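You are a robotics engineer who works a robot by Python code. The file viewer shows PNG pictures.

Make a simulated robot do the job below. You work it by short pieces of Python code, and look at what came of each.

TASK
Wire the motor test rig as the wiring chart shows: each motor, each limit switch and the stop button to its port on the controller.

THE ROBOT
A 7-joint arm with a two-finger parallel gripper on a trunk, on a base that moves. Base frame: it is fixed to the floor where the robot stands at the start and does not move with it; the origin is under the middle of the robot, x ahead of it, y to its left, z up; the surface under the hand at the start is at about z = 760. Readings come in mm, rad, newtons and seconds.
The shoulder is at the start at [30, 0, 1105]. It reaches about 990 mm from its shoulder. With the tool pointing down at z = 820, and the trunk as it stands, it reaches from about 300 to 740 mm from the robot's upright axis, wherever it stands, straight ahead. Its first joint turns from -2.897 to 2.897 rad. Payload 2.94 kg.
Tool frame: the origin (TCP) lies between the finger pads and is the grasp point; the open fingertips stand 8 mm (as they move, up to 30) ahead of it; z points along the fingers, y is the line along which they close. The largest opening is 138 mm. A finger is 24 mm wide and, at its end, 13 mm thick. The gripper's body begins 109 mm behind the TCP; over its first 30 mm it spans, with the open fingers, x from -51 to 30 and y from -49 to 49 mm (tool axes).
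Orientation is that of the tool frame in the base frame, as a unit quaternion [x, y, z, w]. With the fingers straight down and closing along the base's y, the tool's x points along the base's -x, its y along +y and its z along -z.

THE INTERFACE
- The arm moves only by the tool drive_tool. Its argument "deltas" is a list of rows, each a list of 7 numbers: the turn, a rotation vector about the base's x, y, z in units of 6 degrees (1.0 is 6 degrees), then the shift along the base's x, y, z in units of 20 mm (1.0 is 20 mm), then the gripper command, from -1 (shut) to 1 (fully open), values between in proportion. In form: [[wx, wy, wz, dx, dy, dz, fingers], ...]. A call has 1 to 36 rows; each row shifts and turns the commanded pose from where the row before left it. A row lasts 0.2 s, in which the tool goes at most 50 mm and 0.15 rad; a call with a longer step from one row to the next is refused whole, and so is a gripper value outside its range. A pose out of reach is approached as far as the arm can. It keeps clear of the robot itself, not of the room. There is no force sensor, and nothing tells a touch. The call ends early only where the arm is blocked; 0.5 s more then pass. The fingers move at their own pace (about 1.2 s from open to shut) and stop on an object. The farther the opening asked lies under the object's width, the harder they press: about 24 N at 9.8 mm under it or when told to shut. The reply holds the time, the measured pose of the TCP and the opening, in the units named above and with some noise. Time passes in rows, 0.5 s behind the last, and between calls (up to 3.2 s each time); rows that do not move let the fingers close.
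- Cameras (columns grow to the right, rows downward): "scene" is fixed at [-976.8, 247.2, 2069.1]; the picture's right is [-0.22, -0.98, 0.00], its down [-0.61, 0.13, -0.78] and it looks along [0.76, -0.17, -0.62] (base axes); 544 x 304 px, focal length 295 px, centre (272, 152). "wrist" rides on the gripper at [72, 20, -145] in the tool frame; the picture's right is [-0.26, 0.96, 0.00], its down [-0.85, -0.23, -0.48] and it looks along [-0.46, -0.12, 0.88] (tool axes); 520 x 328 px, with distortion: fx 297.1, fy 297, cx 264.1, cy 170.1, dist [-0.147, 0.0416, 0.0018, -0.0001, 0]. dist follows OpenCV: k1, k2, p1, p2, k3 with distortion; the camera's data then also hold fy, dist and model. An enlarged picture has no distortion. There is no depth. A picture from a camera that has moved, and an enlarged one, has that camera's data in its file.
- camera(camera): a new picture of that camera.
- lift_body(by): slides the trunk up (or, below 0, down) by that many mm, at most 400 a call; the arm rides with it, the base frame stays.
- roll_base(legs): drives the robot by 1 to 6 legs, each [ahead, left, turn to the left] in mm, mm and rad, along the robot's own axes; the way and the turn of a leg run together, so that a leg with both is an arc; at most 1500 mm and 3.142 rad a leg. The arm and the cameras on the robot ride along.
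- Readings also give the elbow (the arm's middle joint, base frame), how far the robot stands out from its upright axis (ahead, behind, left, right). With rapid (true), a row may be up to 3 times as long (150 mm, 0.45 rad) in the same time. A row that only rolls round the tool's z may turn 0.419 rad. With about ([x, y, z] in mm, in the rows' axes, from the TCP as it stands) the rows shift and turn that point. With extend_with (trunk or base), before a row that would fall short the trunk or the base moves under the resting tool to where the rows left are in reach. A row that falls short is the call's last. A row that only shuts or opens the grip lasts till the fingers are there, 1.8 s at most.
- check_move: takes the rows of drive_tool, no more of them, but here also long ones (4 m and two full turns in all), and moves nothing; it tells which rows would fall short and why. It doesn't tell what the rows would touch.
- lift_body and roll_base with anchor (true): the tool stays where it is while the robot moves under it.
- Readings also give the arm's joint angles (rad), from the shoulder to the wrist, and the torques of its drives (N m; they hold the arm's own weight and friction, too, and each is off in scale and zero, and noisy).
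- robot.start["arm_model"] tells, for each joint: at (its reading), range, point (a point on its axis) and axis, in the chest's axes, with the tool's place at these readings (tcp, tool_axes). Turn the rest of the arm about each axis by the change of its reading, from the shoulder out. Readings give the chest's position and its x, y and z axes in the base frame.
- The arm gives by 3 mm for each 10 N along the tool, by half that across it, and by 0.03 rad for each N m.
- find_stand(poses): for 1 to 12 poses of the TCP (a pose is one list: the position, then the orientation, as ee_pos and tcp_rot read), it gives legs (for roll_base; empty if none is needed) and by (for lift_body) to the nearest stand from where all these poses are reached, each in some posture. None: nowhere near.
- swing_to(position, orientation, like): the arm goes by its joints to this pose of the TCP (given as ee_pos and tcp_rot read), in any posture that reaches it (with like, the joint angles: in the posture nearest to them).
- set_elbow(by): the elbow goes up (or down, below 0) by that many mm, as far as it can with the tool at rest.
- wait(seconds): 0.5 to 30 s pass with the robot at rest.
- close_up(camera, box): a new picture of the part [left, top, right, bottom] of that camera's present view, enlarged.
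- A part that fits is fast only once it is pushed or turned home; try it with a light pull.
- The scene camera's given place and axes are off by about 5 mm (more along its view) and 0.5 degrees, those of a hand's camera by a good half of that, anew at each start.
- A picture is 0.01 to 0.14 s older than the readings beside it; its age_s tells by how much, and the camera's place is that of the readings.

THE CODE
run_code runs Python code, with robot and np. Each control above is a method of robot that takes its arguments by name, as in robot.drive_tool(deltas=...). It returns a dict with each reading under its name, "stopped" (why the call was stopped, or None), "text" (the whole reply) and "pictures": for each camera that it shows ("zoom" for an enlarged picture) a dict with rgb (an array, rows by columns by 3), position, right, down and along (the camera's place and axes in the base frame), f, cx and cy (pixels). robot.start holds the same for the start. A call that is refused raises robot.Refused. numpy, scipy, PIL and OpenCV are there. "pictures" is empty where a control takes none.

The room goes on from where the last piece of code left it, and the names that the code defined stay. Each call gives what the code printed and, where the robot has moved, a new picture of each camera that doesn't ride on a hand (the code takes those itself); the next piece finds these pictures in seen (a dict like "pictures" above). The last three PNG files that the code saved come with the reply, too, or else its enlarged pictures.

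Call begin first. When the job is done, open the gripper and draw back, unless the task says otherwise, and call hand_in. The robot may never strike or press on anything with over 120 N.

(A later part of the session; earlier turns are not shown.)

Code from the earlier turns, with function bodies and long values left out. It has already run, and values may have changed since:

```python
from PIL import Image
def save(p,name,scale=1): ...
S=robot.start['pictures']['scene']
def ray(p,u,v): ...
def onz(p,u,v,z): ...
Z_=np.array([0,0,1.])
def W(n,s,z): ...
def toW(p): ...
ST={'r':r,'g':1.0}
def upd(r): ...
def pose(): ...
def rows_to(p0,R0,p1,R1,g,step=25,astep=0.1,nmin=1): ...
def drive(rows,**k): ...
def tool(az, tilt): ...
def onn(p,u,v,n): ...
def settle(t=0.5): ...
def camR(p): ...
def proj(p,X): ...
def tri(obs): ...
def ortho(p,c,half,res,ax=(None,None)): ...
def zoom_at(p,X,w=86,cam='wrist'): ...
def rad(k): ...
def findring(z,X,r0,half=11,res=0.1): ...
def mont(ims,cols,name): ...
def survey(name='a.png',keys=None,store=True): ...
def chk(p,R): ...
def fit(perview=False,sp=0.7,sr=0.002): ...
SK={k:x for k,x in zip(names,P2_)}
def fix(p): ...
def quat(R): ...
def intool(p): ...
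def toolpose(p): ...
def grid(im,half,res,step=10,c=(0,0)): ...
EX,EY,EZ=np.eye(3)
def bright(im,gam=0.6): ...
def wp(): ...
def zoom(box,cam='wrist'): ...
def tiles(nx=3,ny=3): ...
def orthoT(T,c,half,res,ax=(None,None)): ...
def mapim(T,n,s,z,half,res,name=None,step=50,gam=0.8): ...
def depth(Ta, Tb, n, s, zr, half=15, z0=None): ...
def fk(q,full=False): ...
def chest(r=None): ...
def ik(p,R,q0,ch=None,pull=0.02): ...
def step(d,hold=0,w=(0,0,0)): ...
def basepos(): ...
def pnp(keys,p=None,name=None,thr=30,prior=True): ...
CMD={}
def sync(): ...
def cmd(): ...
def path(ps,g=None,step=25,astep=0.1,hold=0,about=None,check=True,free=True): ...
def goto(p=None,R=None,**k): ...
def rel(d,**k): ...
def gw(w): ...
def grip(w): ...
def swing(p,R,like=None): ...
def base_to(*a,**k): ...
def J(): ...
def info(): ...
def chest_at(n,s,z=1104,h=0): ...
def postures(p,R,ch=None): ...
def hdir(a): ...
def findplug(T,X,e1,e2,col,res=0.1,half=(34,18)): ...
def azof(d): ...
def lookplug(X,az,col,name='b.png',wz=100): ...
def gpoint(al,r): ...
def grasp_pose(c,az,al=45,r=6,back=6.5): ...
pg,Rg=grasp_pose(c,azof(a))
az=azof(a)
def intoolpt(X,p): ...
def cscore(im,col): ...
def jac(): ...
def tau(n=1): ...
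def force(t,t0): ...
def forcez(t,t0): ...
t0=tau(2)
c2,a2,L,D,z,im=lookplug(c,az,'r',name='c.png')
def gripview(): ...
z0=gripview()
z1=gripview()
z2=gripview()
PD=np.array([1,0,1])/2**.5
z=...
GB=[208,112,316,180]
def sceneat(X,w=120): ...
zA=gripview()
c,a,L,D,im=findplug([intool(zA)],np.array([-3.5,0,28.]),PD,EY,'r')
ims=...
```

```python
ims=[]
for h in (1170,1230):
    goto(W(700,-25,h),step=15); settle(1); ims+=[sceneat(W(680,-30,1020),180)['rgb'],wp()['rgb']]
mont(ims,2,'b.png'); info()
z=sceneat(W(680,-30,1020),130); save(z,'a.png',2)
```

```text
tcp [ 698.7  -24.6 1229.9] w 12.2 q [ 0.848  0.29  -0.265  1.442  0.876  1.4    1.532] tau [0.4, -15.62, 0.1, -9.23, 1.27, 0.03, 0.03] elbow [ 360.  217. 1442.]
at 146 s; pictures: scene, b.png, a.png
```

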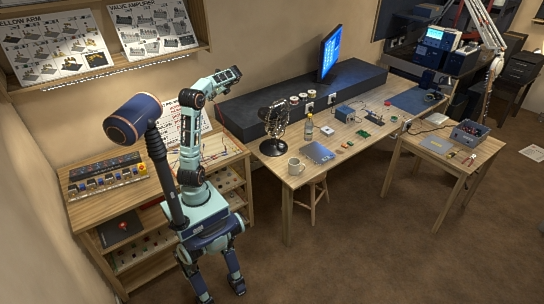

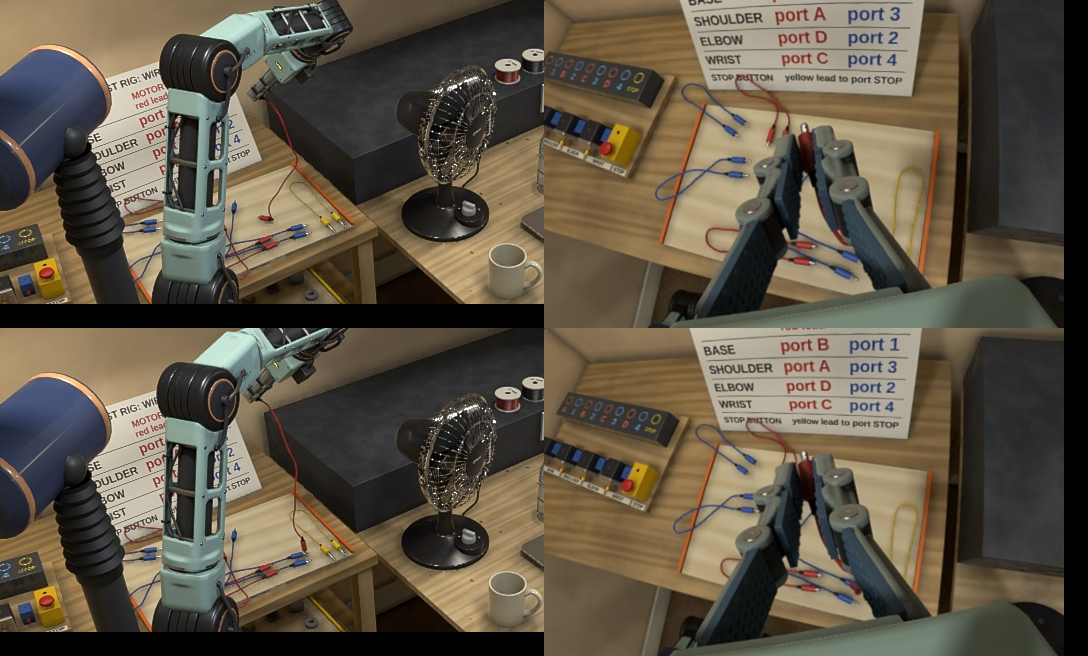

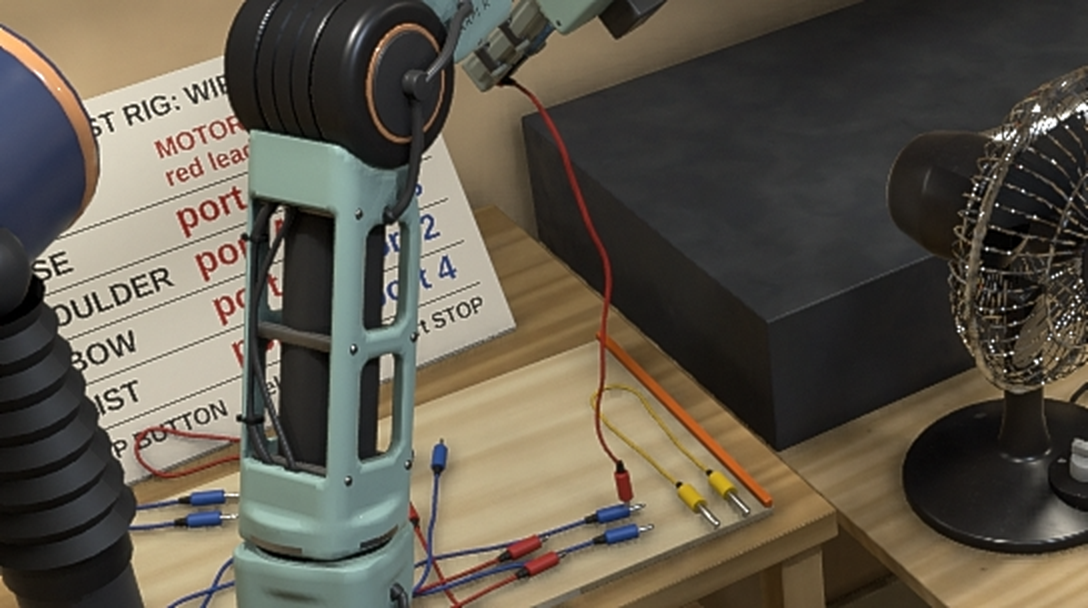

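```python
path([(W(680,-25,1285),None),(W(660,120,1285),tool(-100,-25)),(W(650,300,1285),tool(-20,-10))],step=15,astep=0.08); info()
base_to(245,500); info()
z=sceneat(W(680,500,1020),170); save(z,'a.png',2); save(wp(),'b.png',2)
```

```text
tcp [ 650.5  301.9 1284.4] w 12.2 q [0.283 0.133 0.215 1.264 0.023 1.915 0.29 ] tau [0.83, -12.0, 0.47, -7.92, 0.19, 0.36, -0.03] elbow [ 360.  312. 1457.]
base [237.881 498.297   0.009]
tcp [ 642.4  477.5 1284.6] w 12.2 q [0.284 0.134 0.213 1.262 0.024 1.916 0.29 ] tau [0.86, -11.98, 0.77, -8.16, 0.11, 0.27, 0.02] elbow [ 348.  486. 1456.]
at 158 s; pictures: scene, a.png, b.png
```

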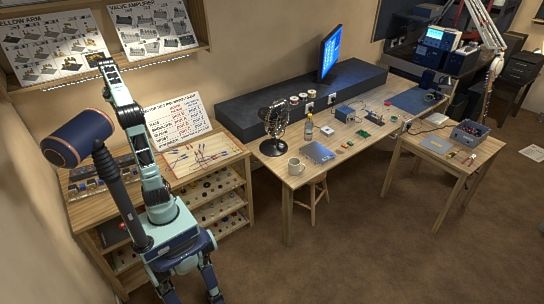

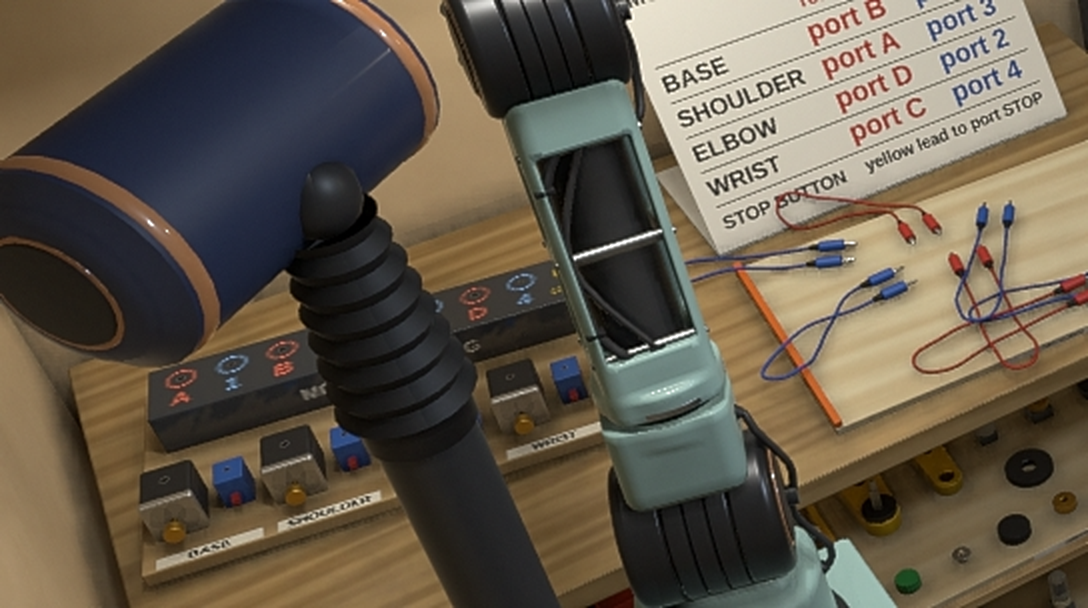

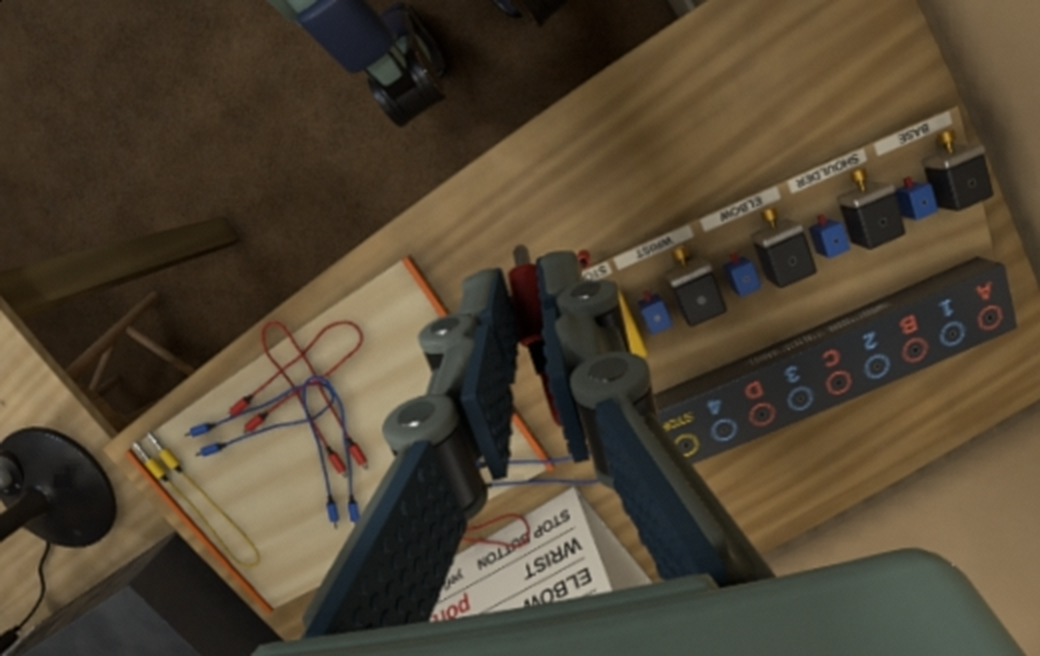

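```python
p=wp(); print(toW(onz(p,292,129.5,930)), 'wall',toW(onz(p,462,10,823)),toW(onz(p,480,60,823)),toW(onz(p,510,170,823)),'back',toW(onz(p,500,217,823)),'front',toW(onz(p,280,67,823)))
path([(W(660,560,1270),tool(-20,-15))],step=15); settle(1.0)
p=wp(); ims=[p['rgb'],sceneat(W(680,580,950),130)['rgb']]
path([(W(660,570,1215),None),(W(665,600,1180),None),(W(670,650,1130),None)],step=10); settle(0.5)
p=wp(); ims+=[p['rgb'],sceneat(W(680,580,950),130)['rgb']]
mont(ims,2,'a.png'); mapim([p],720,620,829,(200,150),0.4,'b.png'); info()
```

```text
[697.1413 478.5073 930.    ] wall [701.4548 890.3839 823.    ] [809.777  880.7144 823.    ] [1077.4761  848.1581  823.    ] back [1181.7822  784.6186  823.    ] front [596.0974 522.308  823.    ]
tcp [ 669.   649.4 1130.2] w 12.2 q [0.005 0.3   0.328 1.517 0.07  1.548 0.663] tau [0.73, -14.89, 1.42, -8.4, 0.3, 0.4, 0.03] elbow [ 405.  512. 1441.]
at 168 s; pictures: scene, a.png, b.png
```

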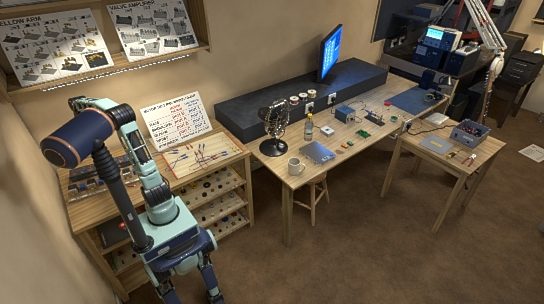

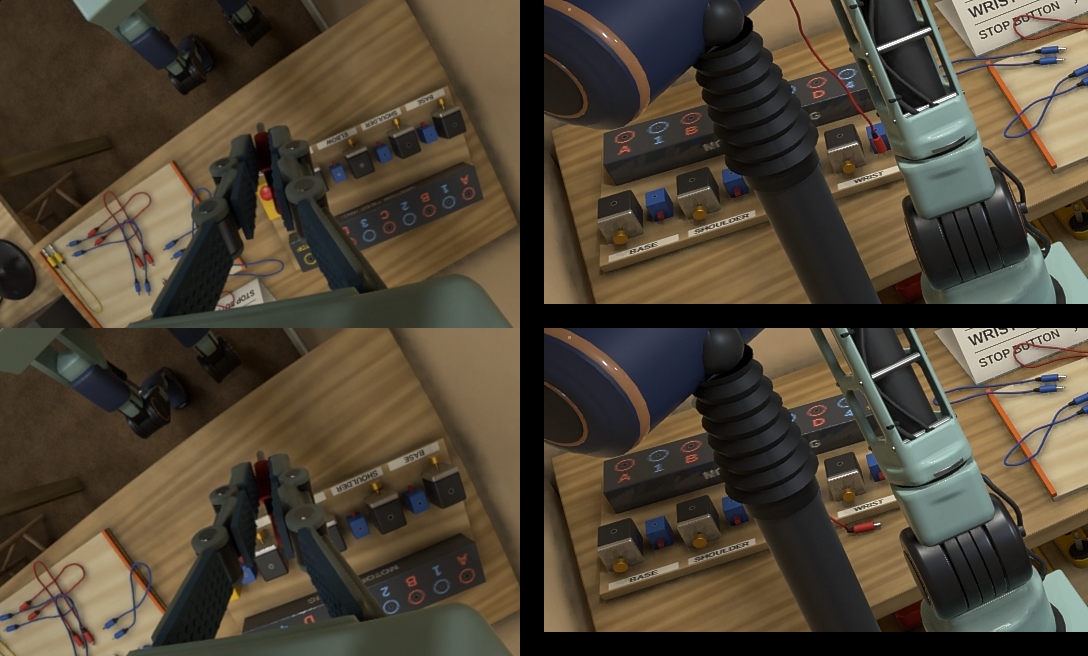

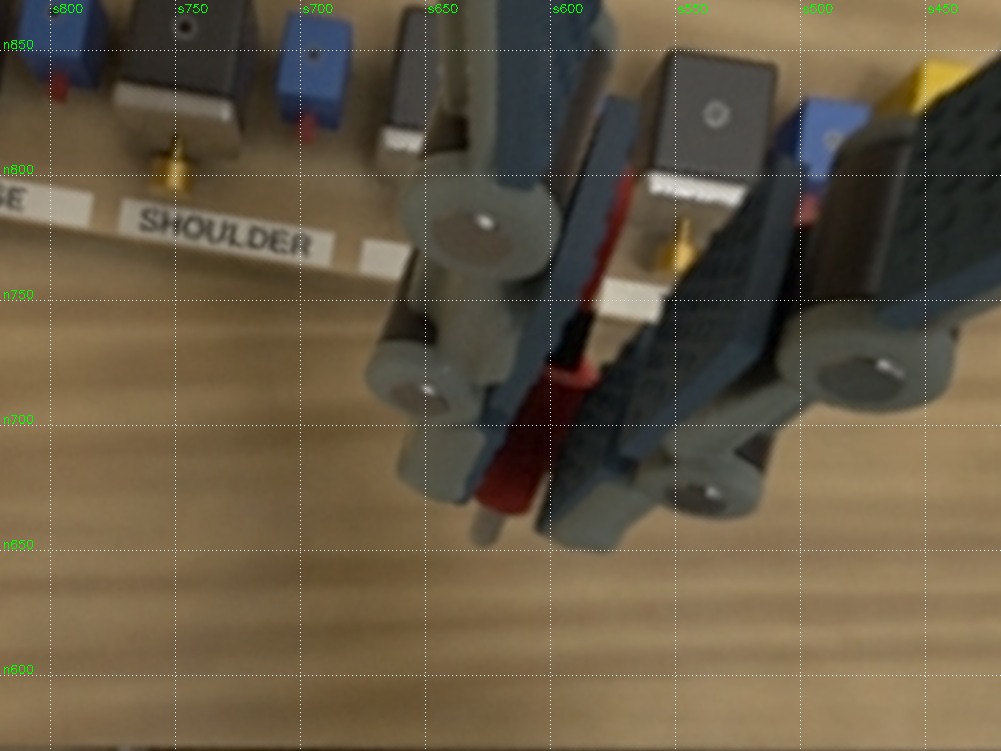

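```python
TIP=np.array([-3.5,0.2,28])+21.7*PD
def tip_pose(X,az,tilt=45):
    R=tool(az,tilt); return X-R@TIP,R
path([(W(700,700,1060),tool(-15,5)),(W(760,730,1000),tool(-5,30)),tip_pose(SK['mS']+Z_*30,-3)],step=12,astep=0.06); settle(); info()
p=wp(); save(p,'a.png',2); save(sceneat(W(780,650,900),110),'b.png',2)
z=zoom_at(p,SK['mS']+Z_*25,130); save(z,'c.png',2)
```

```text
tcp [811.8 739.  949. ] w 12.2 q [-0.674  0.489 -0.079  2.033 -1.648  0.422  2.183] tau [0.85, -17.14, -0.3, -7.04, -0.39, 0.72, -0.03] elbow [ 425.  622. 1408.]
at 175 s; pictures: scene, a.png, b.png, c.png
```

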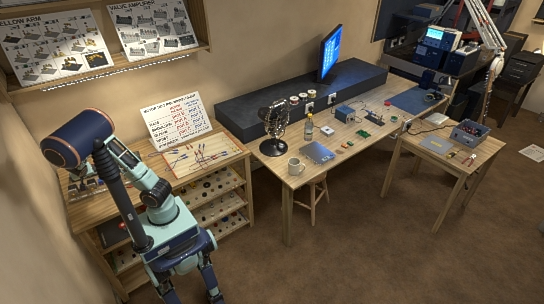

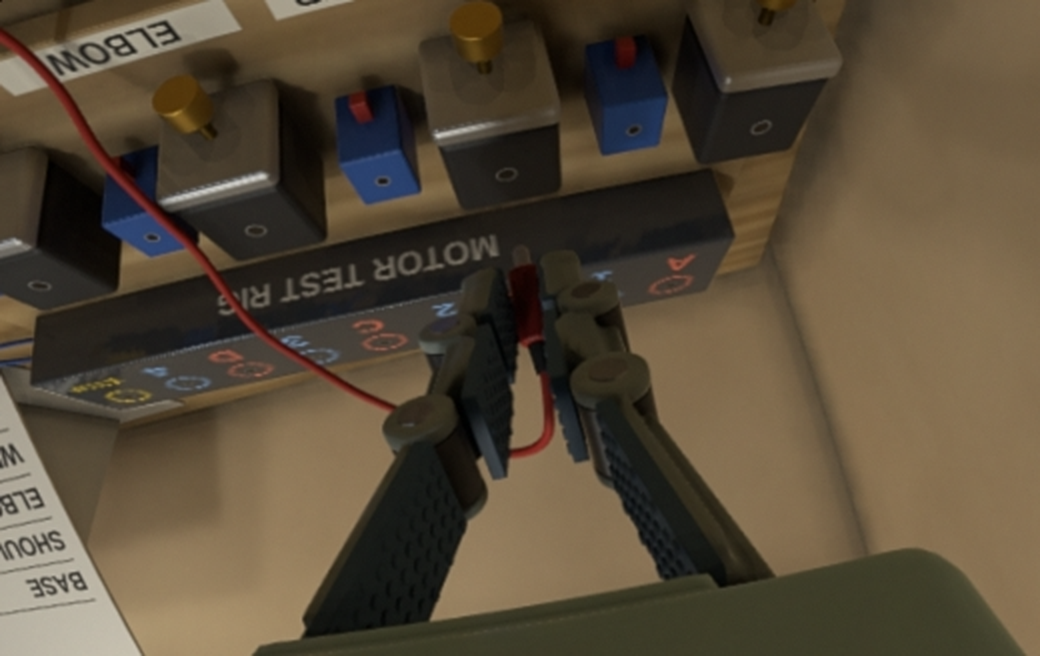

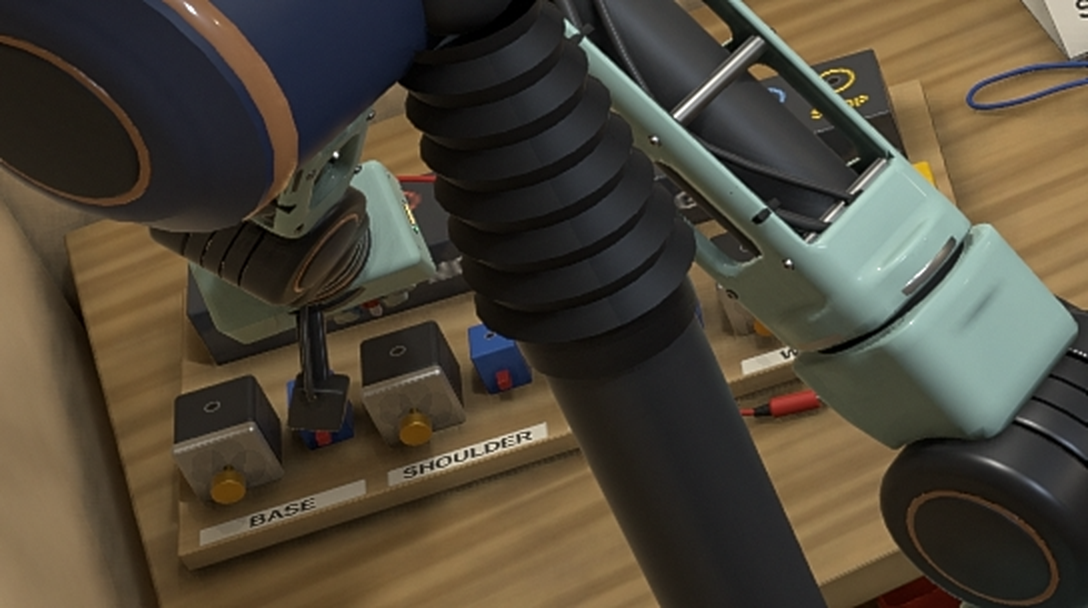

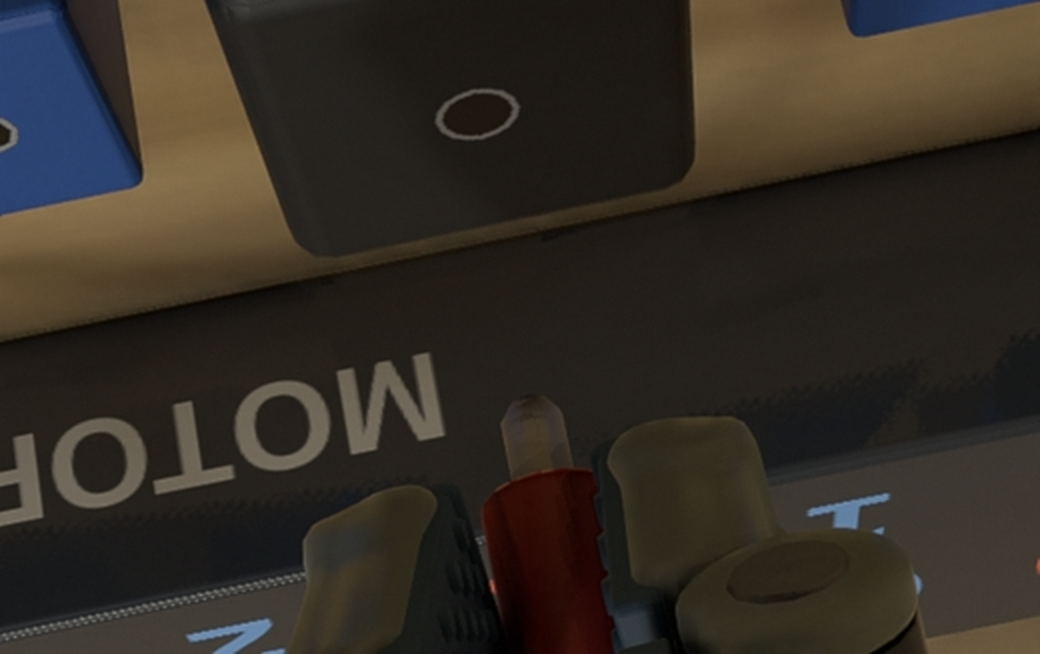

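```python
def gripgrid(z=None,c=(-3.5,0,28.),name=None,gam=0.6):
    z=z or gripview(); im=bright(ortho(intool(z),np.array(c),(38,12),0.06,(PD,EY)),gam)
    im=grid(im,(38,12),0.06,5)
    if name: Image.fromarray(im).save(name)
    return im
pt,Rt,e=pnp(['mB','sB','mS','sS','mE','sE','mW','C','D','A'],name='a.png',thr=15); print(e)
print('tip-socket',toW(pt+Rt@TIP-SK['mS']),'axis',toW(Rt@PD),'cmd',toW(CMD['p']+CMD['R']@TIP-SK['mS']))
mont([gripgrid(zA),gripgrid()],1,'b.png')
```

```text
{'mB': 0.15, 'sB': 0.04, 'mS': 0.01, 'sS': 0.04, 'mE': 0.03, 'sE': 0.02, 'mW': 0.06, 'C': 0.05, 'D': 0.04, 'A': 0.13}
tip-socket [-1.4989 -0.3475 29.8535] axis [-0.0009 -0.0006 -1.    ] cmd [ 0.  0. 30.]
at 175 s; pictures: a.png, b.png
```

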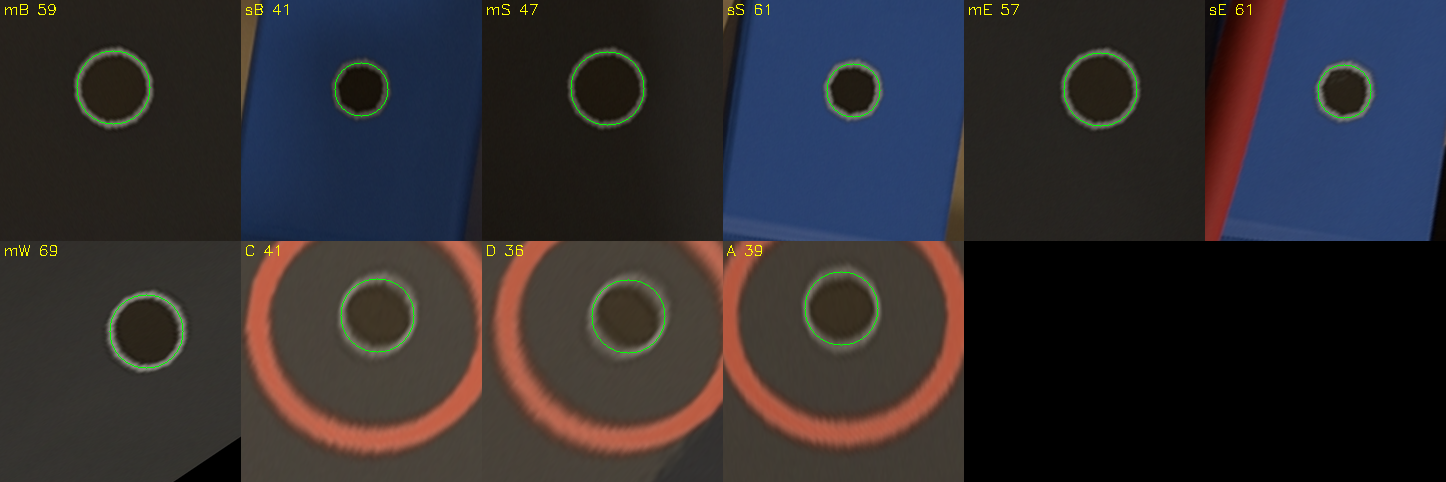

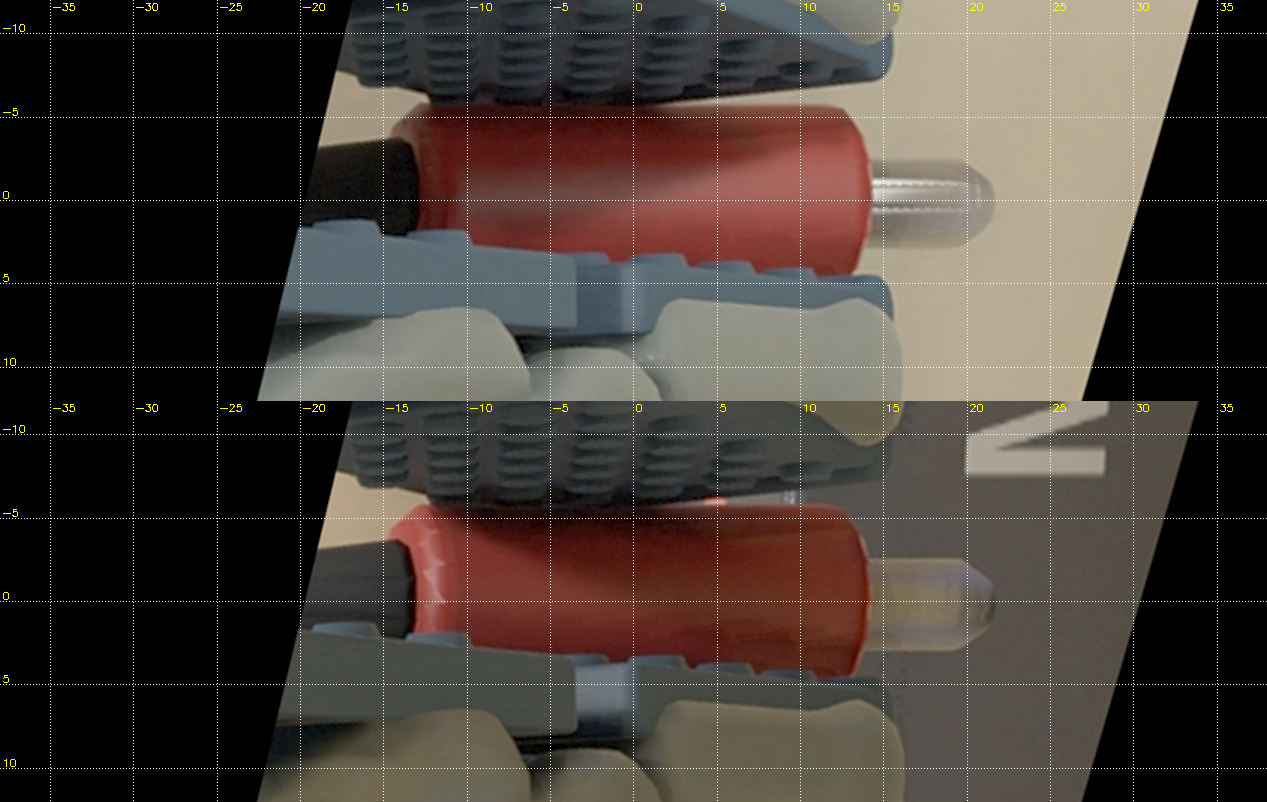

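```python
TIP=np.array([-3.5,0.2,28])+21.1*PD
def where(k,keys):
    pt,Rt,e=pnp(keys,thr=25); d=pt+Rt@TIP-SK[k]
    return d,e,Rt
def servo(k,keys,h,n=4,tol=0.35):
    for i in range(n):
        d,e,Rt=where(k,keys); err=d-Z_*h
        print(' tip-socket',toW(d).round(2),len(e),'max res',max(e.values()))
        if np.linalg.norm(err[:2])<tol and abs(err[2])<1: break
        if i<n-1: rel(-err,step=6)
    return d
KS=['sB','mS','sS','mE','mB','sE','C','A']
rel(W(1.5,0.35,-20),step=6)
servo('mS',KS,4); p=wp(); z=zoom_at(p,SK['mS']+Z_*12,86); save(z,'a.png',2); info()
```

```text
tip-socket [ 2.06 -0.09 10.27] 8 max res 0.19
 tip-socket [-0.24  0.18  3.99] 7 max res 0.11
tcp [812.  738.6 923. ] w 12.2 q [-0.668  0.55  -0.072  2.035 -1.785  0.431  2.337] tau [0.73, -17.52, -0.25, -6.57, -0.3, 0.93, 0.02] elbow [ 438.  634. 1393.]
at 178 s; pictures: scene, a.png
```

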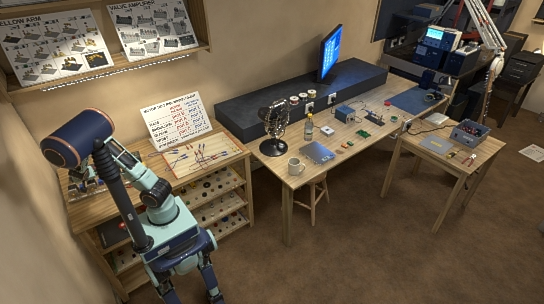

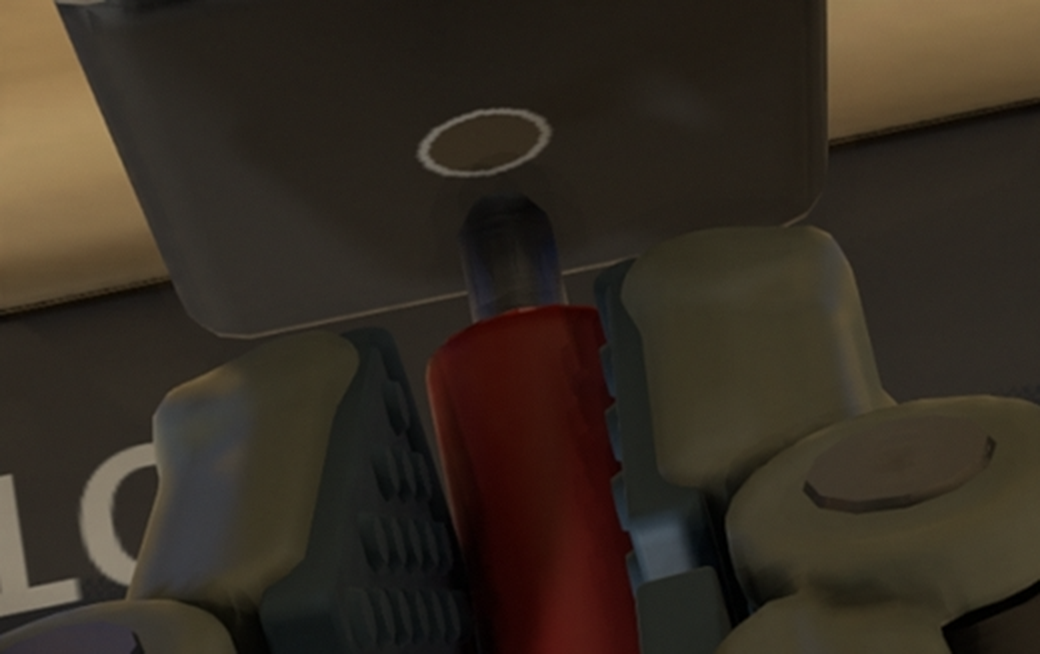

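```python
t0=tau(2); ims=[]
KN=['sB','sS','mE','mB','sE']
for i in range(9):
    rel([0,0,-1]); t=tau(1); f=force(t,t0); d,e,Rt=where('mS',KN)
    print(i,toW(d).round(2),'F',toW(f).round(1),'Fz %.1f'%forcez(t,t0))
    if i%2==0: ims.append(bright(zoom_at(wp(),SK['mS']+Z_*8,60)['rgb']))
    if forcez(t,t0)>6: break
ims.append(bright(zoom_at(wp(),SK['mS']+Z_*8,60)['rgb']))
mont(ims,3,'a.png')
```

```text
0 [ 0.52 -0.6   2.36] F [-0.1 -0.2  0.2] Fz 0.3
1 [-0.39 -0.9   1.69] F [ 0.8  0.3 -0.5] Fz 0.0
2 [-1.01 -0.5   0.12] F [-0.7  0.7  1.2] Fz 0.2
3 [-0.86 -0.22 -0.52] F [-0.2  1.5  0.5] Fz -0.4
4 [-0.83 -0.18 -0.82] F [0.5 2.2 1.2] Fz 0.3
5 [-0.78 -0.17 -1.44] F [0.1 1.3 2.4] Fz 1.7
6 [-0.8  -0.22 -1.78] F [0.5 1.3 2.6] Fz 2.3
7 [-0.84 -0.2  -2.09] F [0.7 1.4 3.1] Fz 3.0
8 [-0.77 -0.16 -2.69] F [-0.4  1.2  5. ] Fz 4.1
at 182 s; pictures: scene, a.png
```

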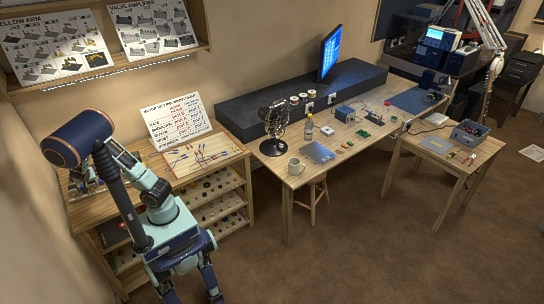

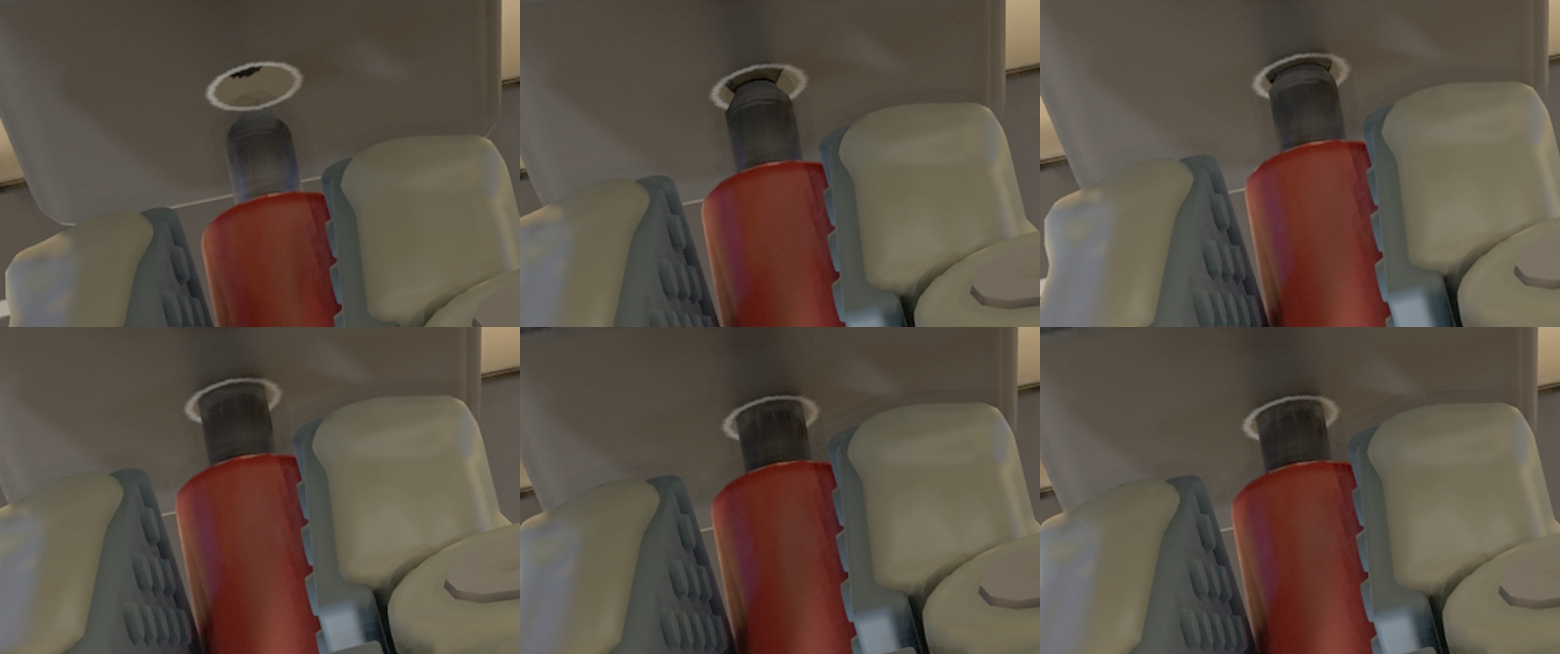

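```python
ims=[]
for i in range(14):
    rel([0,0,-1],free=False); t=tau(1); f=force(t,t0); d,e,Rt=where('mS',KN)
    print(i,toW(d).round(2),'F',toW(f).round(1),'Fz %.1f'%forcez(t,t0),'tilt',toW(Rt@PD)[:2].round(3),ST['r']['gripper_width'])
    if i%3==0: ims.append(bright(zoom_at(wp(),SK['mS']+Z_*8,60)['rgb']))
    if forcez(t,t0)>18 or d[2]<-10.5: break
ims.append(bright(zoom_at(wp(),SK['mS']+Z_*8,60)['rgb']))
mont(ims,3,'a.png'); mont([gripgrid(zA),gripgrid()],1,'b.png')
```

```text
0 [-0.81 -0.18 -2.85] F [2.2 2.1 3.4] Fz 4.1 tilt [0.005 0.001] 12.2
1 [-0.79 -0.15 -2.87] F [-0.   2.4  5.9] Fz 4.6 tilt [0.006 0.002] 12.2
2 [-0.75 -0.17 -3.26] F [-0.5  1.7  6.3] Fz 4.9 tilt [0.008 0.001] 12.2
3 [-0.85 -0.18 -3.76] F [0.4 2.4 6.8] Fz 5.9 tilt [0.008 0.001] 12.2
4 [-0.81 -0.22 -4.03] F [-0.1  2.4  8.2] Fz 6.8 tilt [0.01  0.002] 12.2
5 [-0.76 -0.21 -4.59] F [-2.   2.7 10.7] Fz 7.5 tilt [0.01  0.003] 12.2
6 [-0.69 -0.2  -4.9 ] F [-1.8  1.8 10.9] Fz 8.4 tilt [0.011 0.004] 12.2
7 [-0.02 -0.1  -5.43] F [-0.6  3.  11.6] Fz 9.5 tilt [0.011 0.004] 12.2
8 [ 0.05 -0.1  -5.46] F [-0.9  2.6 11.9] Fz 9.7 tilt [0.011 0.004] 12.2
9 [ 0.1  -0.08 -8.16] F [-1.   2.2  9.7] Fz 7.8 tilt [0.013 0.001] 12.2
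10 [ 0.07 -0.07 -9.04] F [-1.   2.3  9.8] Fz 7.7 tilt [0.012 0.002] 12.2
11 [ 0.05 -0.05 -9.6 ] F [-1.   2.6 12. ] Fz 9.8 tilt [0.015 0.002] 12.2
12 [ 0.11 -0.01 -9.65] F [-1.4  2.5 12.9] Fz 10.4 tilt [0.016 0.002] 12.2
13 [ 0.1   0.   -9.66] F [-1.3  2.4 14.6] Fz 12.3 tilt [0.016 0.003] 12.2
at 188 s; pictures: scene, a.png, b.png
```

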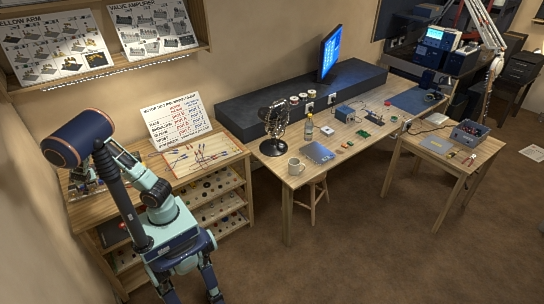

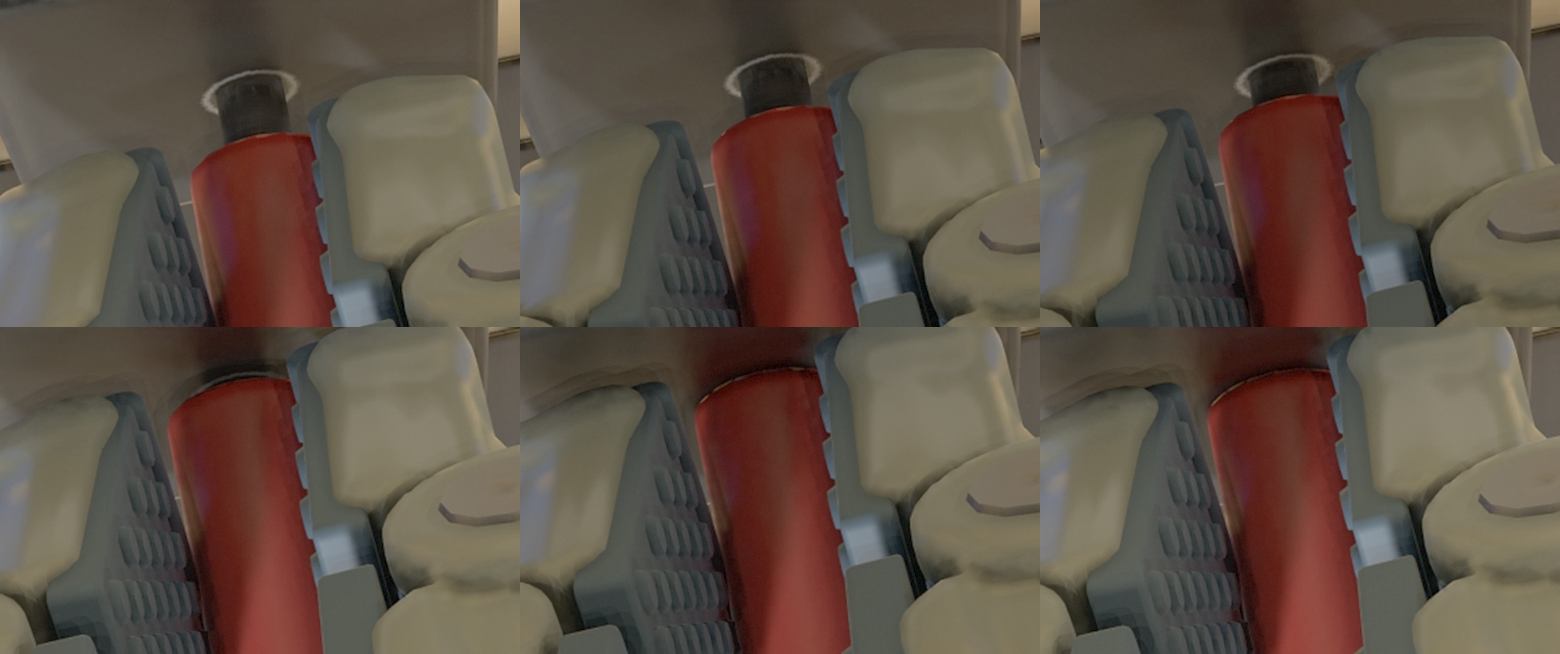

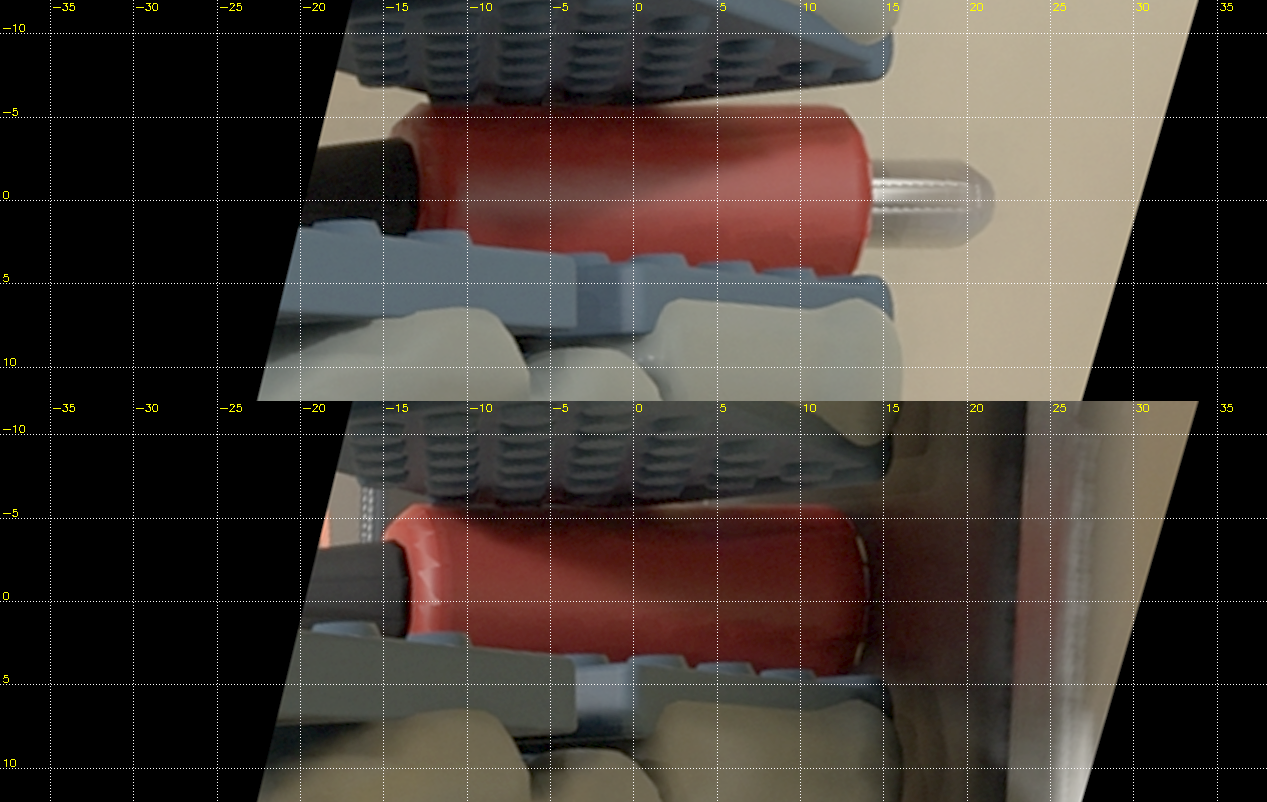

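```python
def rep(k,keys,t0,tag=''):
    t=tau(1); f=force(t,t0); d,e,Rt=where(k,keys)
    print(tag,'cmd %.1f'%((CMD['p']+CMD['R']@TIP-SK[k])[2]),toW(d).round(2),'F',toW(f).round(1),'Fz %.1f'%forcez(t,t0)); return d,forcez(t,t0),f
for i in range(2):
    rel([0,0,-1.5],free=False); rep('mS',KN,t0)
for i in range(12):
    rel([0,0,2],free=False); d,fz,f=rep('mS',KN,t0)
    if fz<-3.5 or d[2]>-9: break
```

```text
cmd -20.2 [ 0.27  0.03 -9.73] F [-1.6  2.3 16.7] Fz 14.1
 cmd -21.7 [  0.41  -0.02 -10.41] F [ 0.1  3.2 19. ] Fz 17.6
 cmd -19.7 [  0.48  -0.02 -10.45] F [ 2.   3.4 15.8] Fz 15.9
 cmd -17.7 [  0.36   0.01 -10.42] F [ 0.1  2.6 13.1] Fz 12.0
 cmd -15.7 [  0.33  -0.02 -10.43] F [3.  3.8 8.2] Fz 8.9
 cmd -13.7 [  0.23  -0.05 -10.47] F [1.6 2.8 4.2] Fz 4.2
 cmd -11.7 [  0.14  -0.06 -10.47] F [2.1 2.9 2.3] Fz 2.6
 cmd -9.7 [  0.02  -0.13 -10.43] F [ 3.2  4.2 -0.7] Fz -0.0
 cmd -7.7 [ -0.18  -0.15 -10.43] F [ 3.8  3.4 -6.8] Fz -5.3
at 191 s; pictures: scene, 905_zoom.png, 906_zoom.png, 907_zoom.png
```

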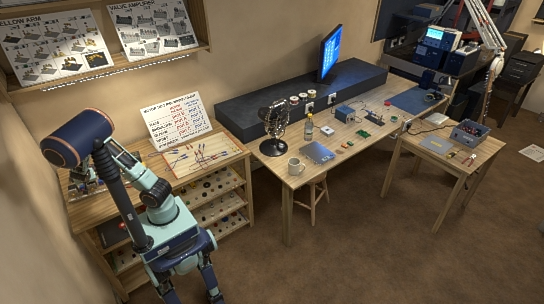

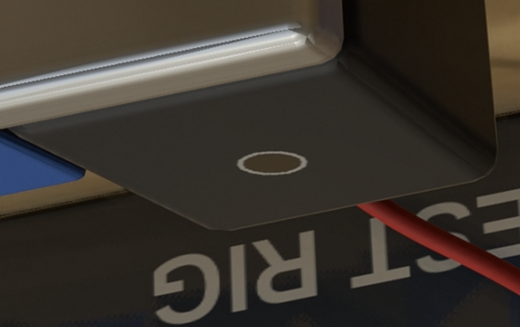

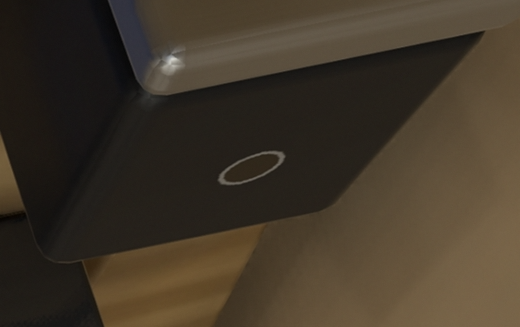

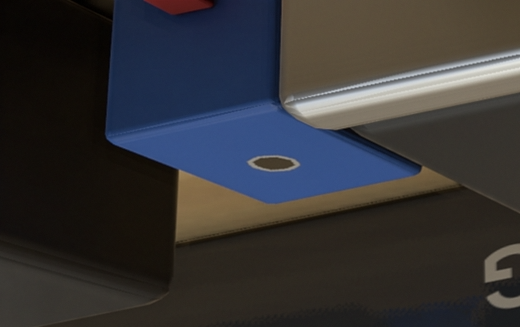

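```python
rel([0,0,-4],free=False); rep('mS',KN,t0)
g1=gripgrid(); grip(22); rep('mS',KN,t0); g2=gripgrid(); mont([g1,g2],1,'b.png')
rel(-CMD['R'][:,2]*45,step=10); settle()
p=wp(); save(bright_p:=dict(rgb=bright(zoom_at(p,SK['mS']+Z_*15,110)['rgb'])),'a.png',2)
path([(W(720,690,1020),tool(0,20)),(W(690,660,1030),tool(0,0))],g=gw(100)); settle(); p=wp(); save(p,'c.png',2); info()
```

```text
cmd -11.7 [ -0.2   -0.11 -10.44] F [ 3.7  4.6 -0.9] Fz -0.0
 cmd -11.7 [-0.95 -2.62 -9.97] F [1.6 1.2 1.6] Fz 2.4
tcp [ 687.6  659.  1031. ] w 100.1 q [-0.079  0.274  0.323  1.817 -0.094  1.068  0.445] tau [0.61, -14.69, 1.27, -8.11, -0.03, -0.04, 0.06] elbow [ 395.  522. 1444.]
at 197 s; pictures: scene, b.png, a.png, c.png
```

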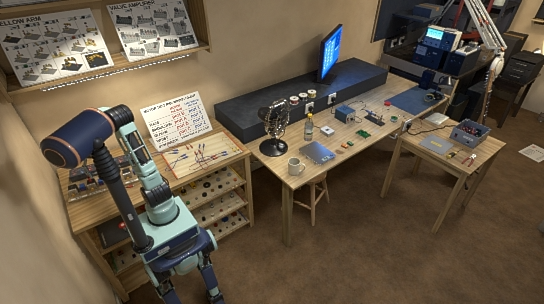

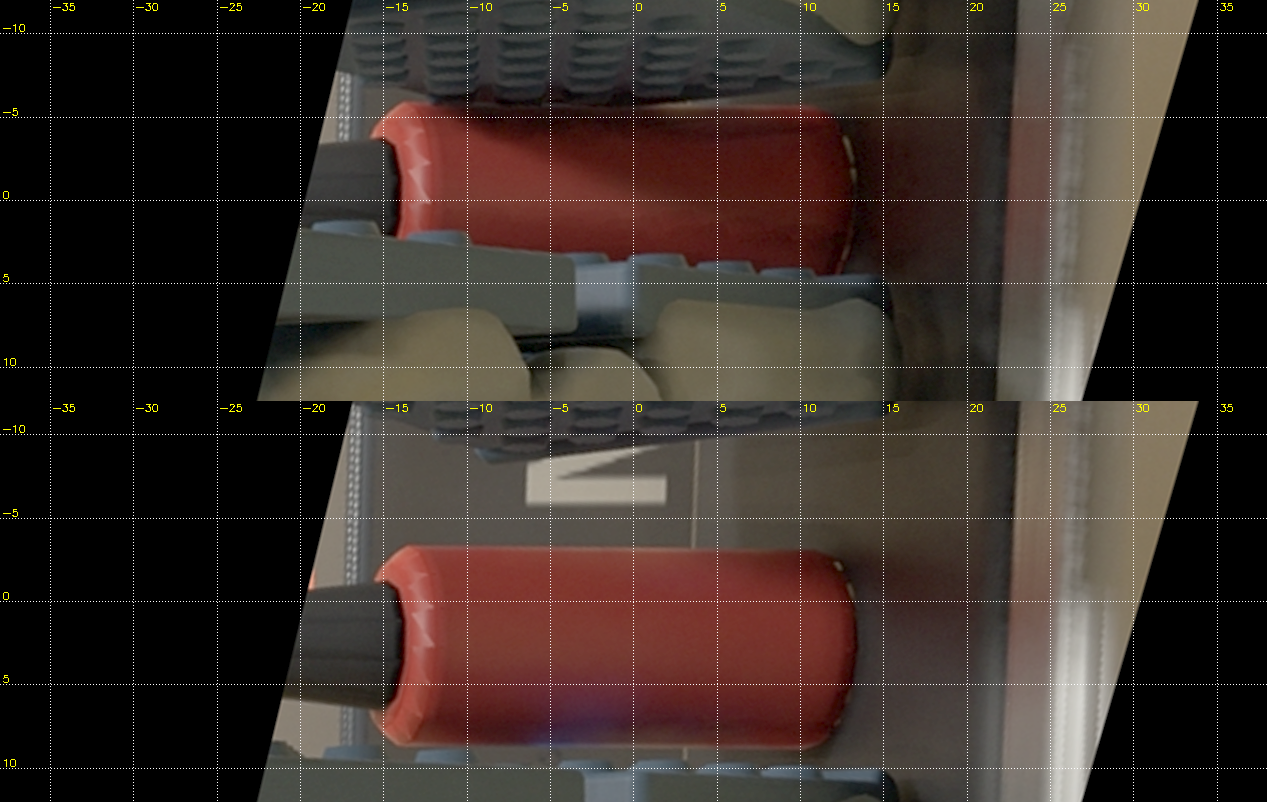

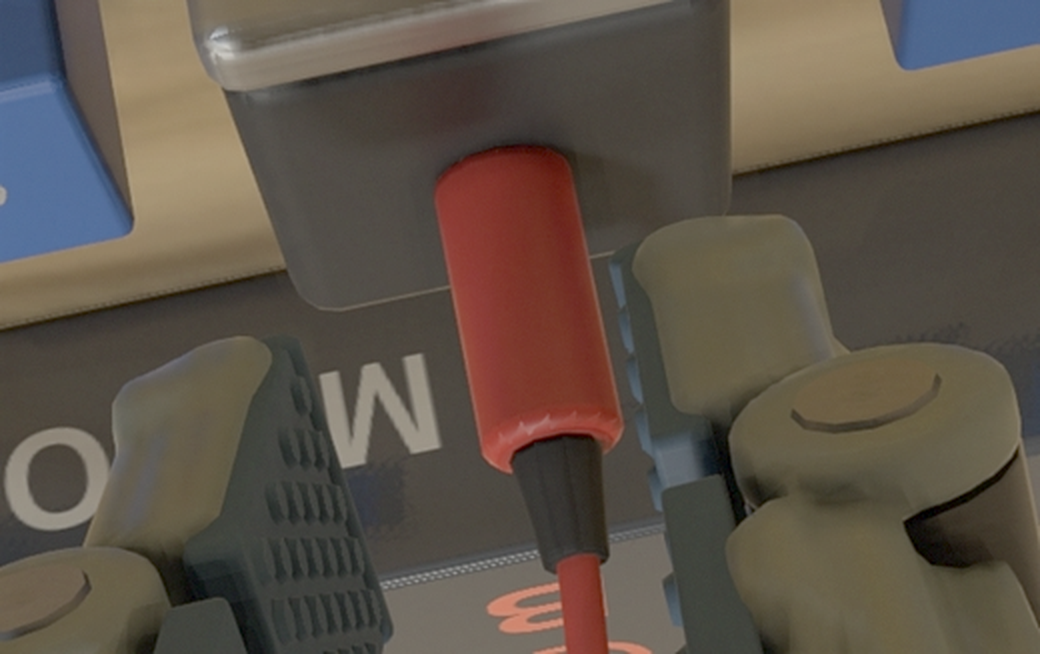

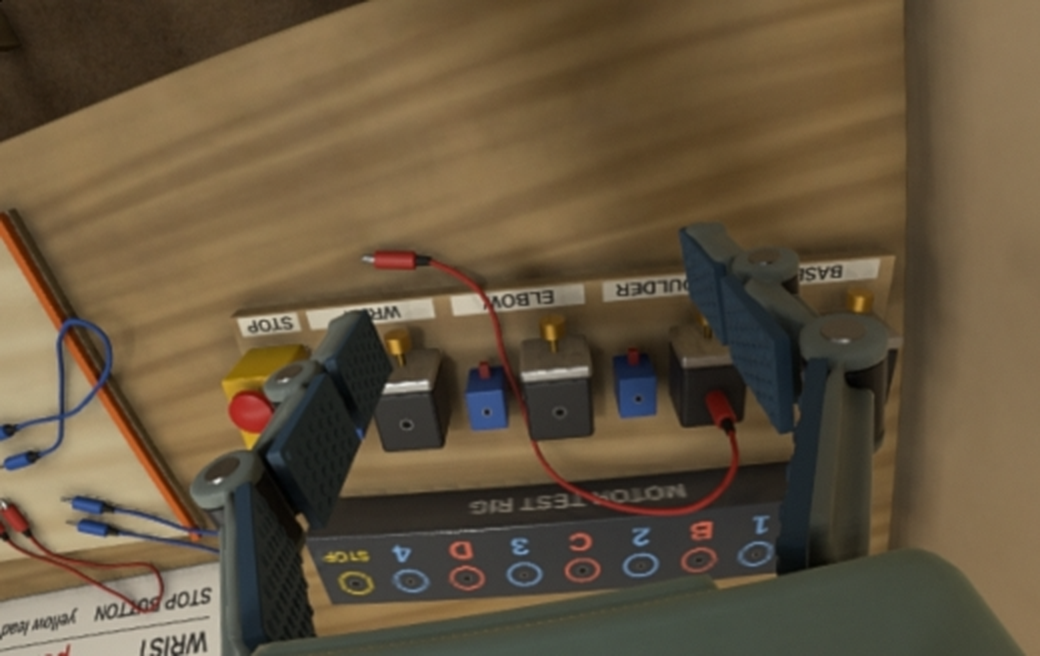

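```python
ZT=822.0
X=onz(p,197,130,ZT+6); X2=onz(p,182,129.5,ZT+6); print(toW(X),azof(X2-X))
c,a,L,D,z,im=lookplug(X,azof(X2-X),'r',name='a.png',wz=86)
def hover_plug(c,az,col,r=6,al=45,w=17,via=(),name='b.png'):
    pg,Rg=grasp_pose(c,az,al,r)
    path(list(via)+[(pg-hdir(az)*45+Z_*70,Rg)],g=gw(w),step=20)
    goto(pg-hdir(az)*45+Z_*28,Rg,step=10); settle()
    c,a,L,D,z,im=lookplug(c,az,col,name=name); return c,azof(a),z
for q in postures(*grasp_pose(c,azof(a))): print(q.round(2))
c,az,z=hover_plug(c,azof(a),'r',w=20,via=[(W(700,620,1000),tool(50,-20))]); info(); save(wp(),'c.png',2)
```

```text
[715.0626 563.1713 828.    ] -107.89086929598515
plug [715.3 563.6 828. ] az -107.5 L 27.4 D 12.40
[-0.51  0.96 -0.05  1.45 -0.5   1.36 -0.53]
[-0.44  0.96  0.04  1.45  2.58 -1.39  2.66]
plug [715.8 562.8 828. ] az -107.6 L 28.1 D 11.60
tcp [734.2 622.9 877.4] w 20.0 q [-0.344  1.011  0.297  1.293 -0.695  1.592 -0.405] tau [0.35, -22.59, 1.84, -6.09, -0.45, 1.21, 0.01] elbow [ 568.  619. 1270.]
at 202 s; pictures: scene, a.png, b.png, c.png
```

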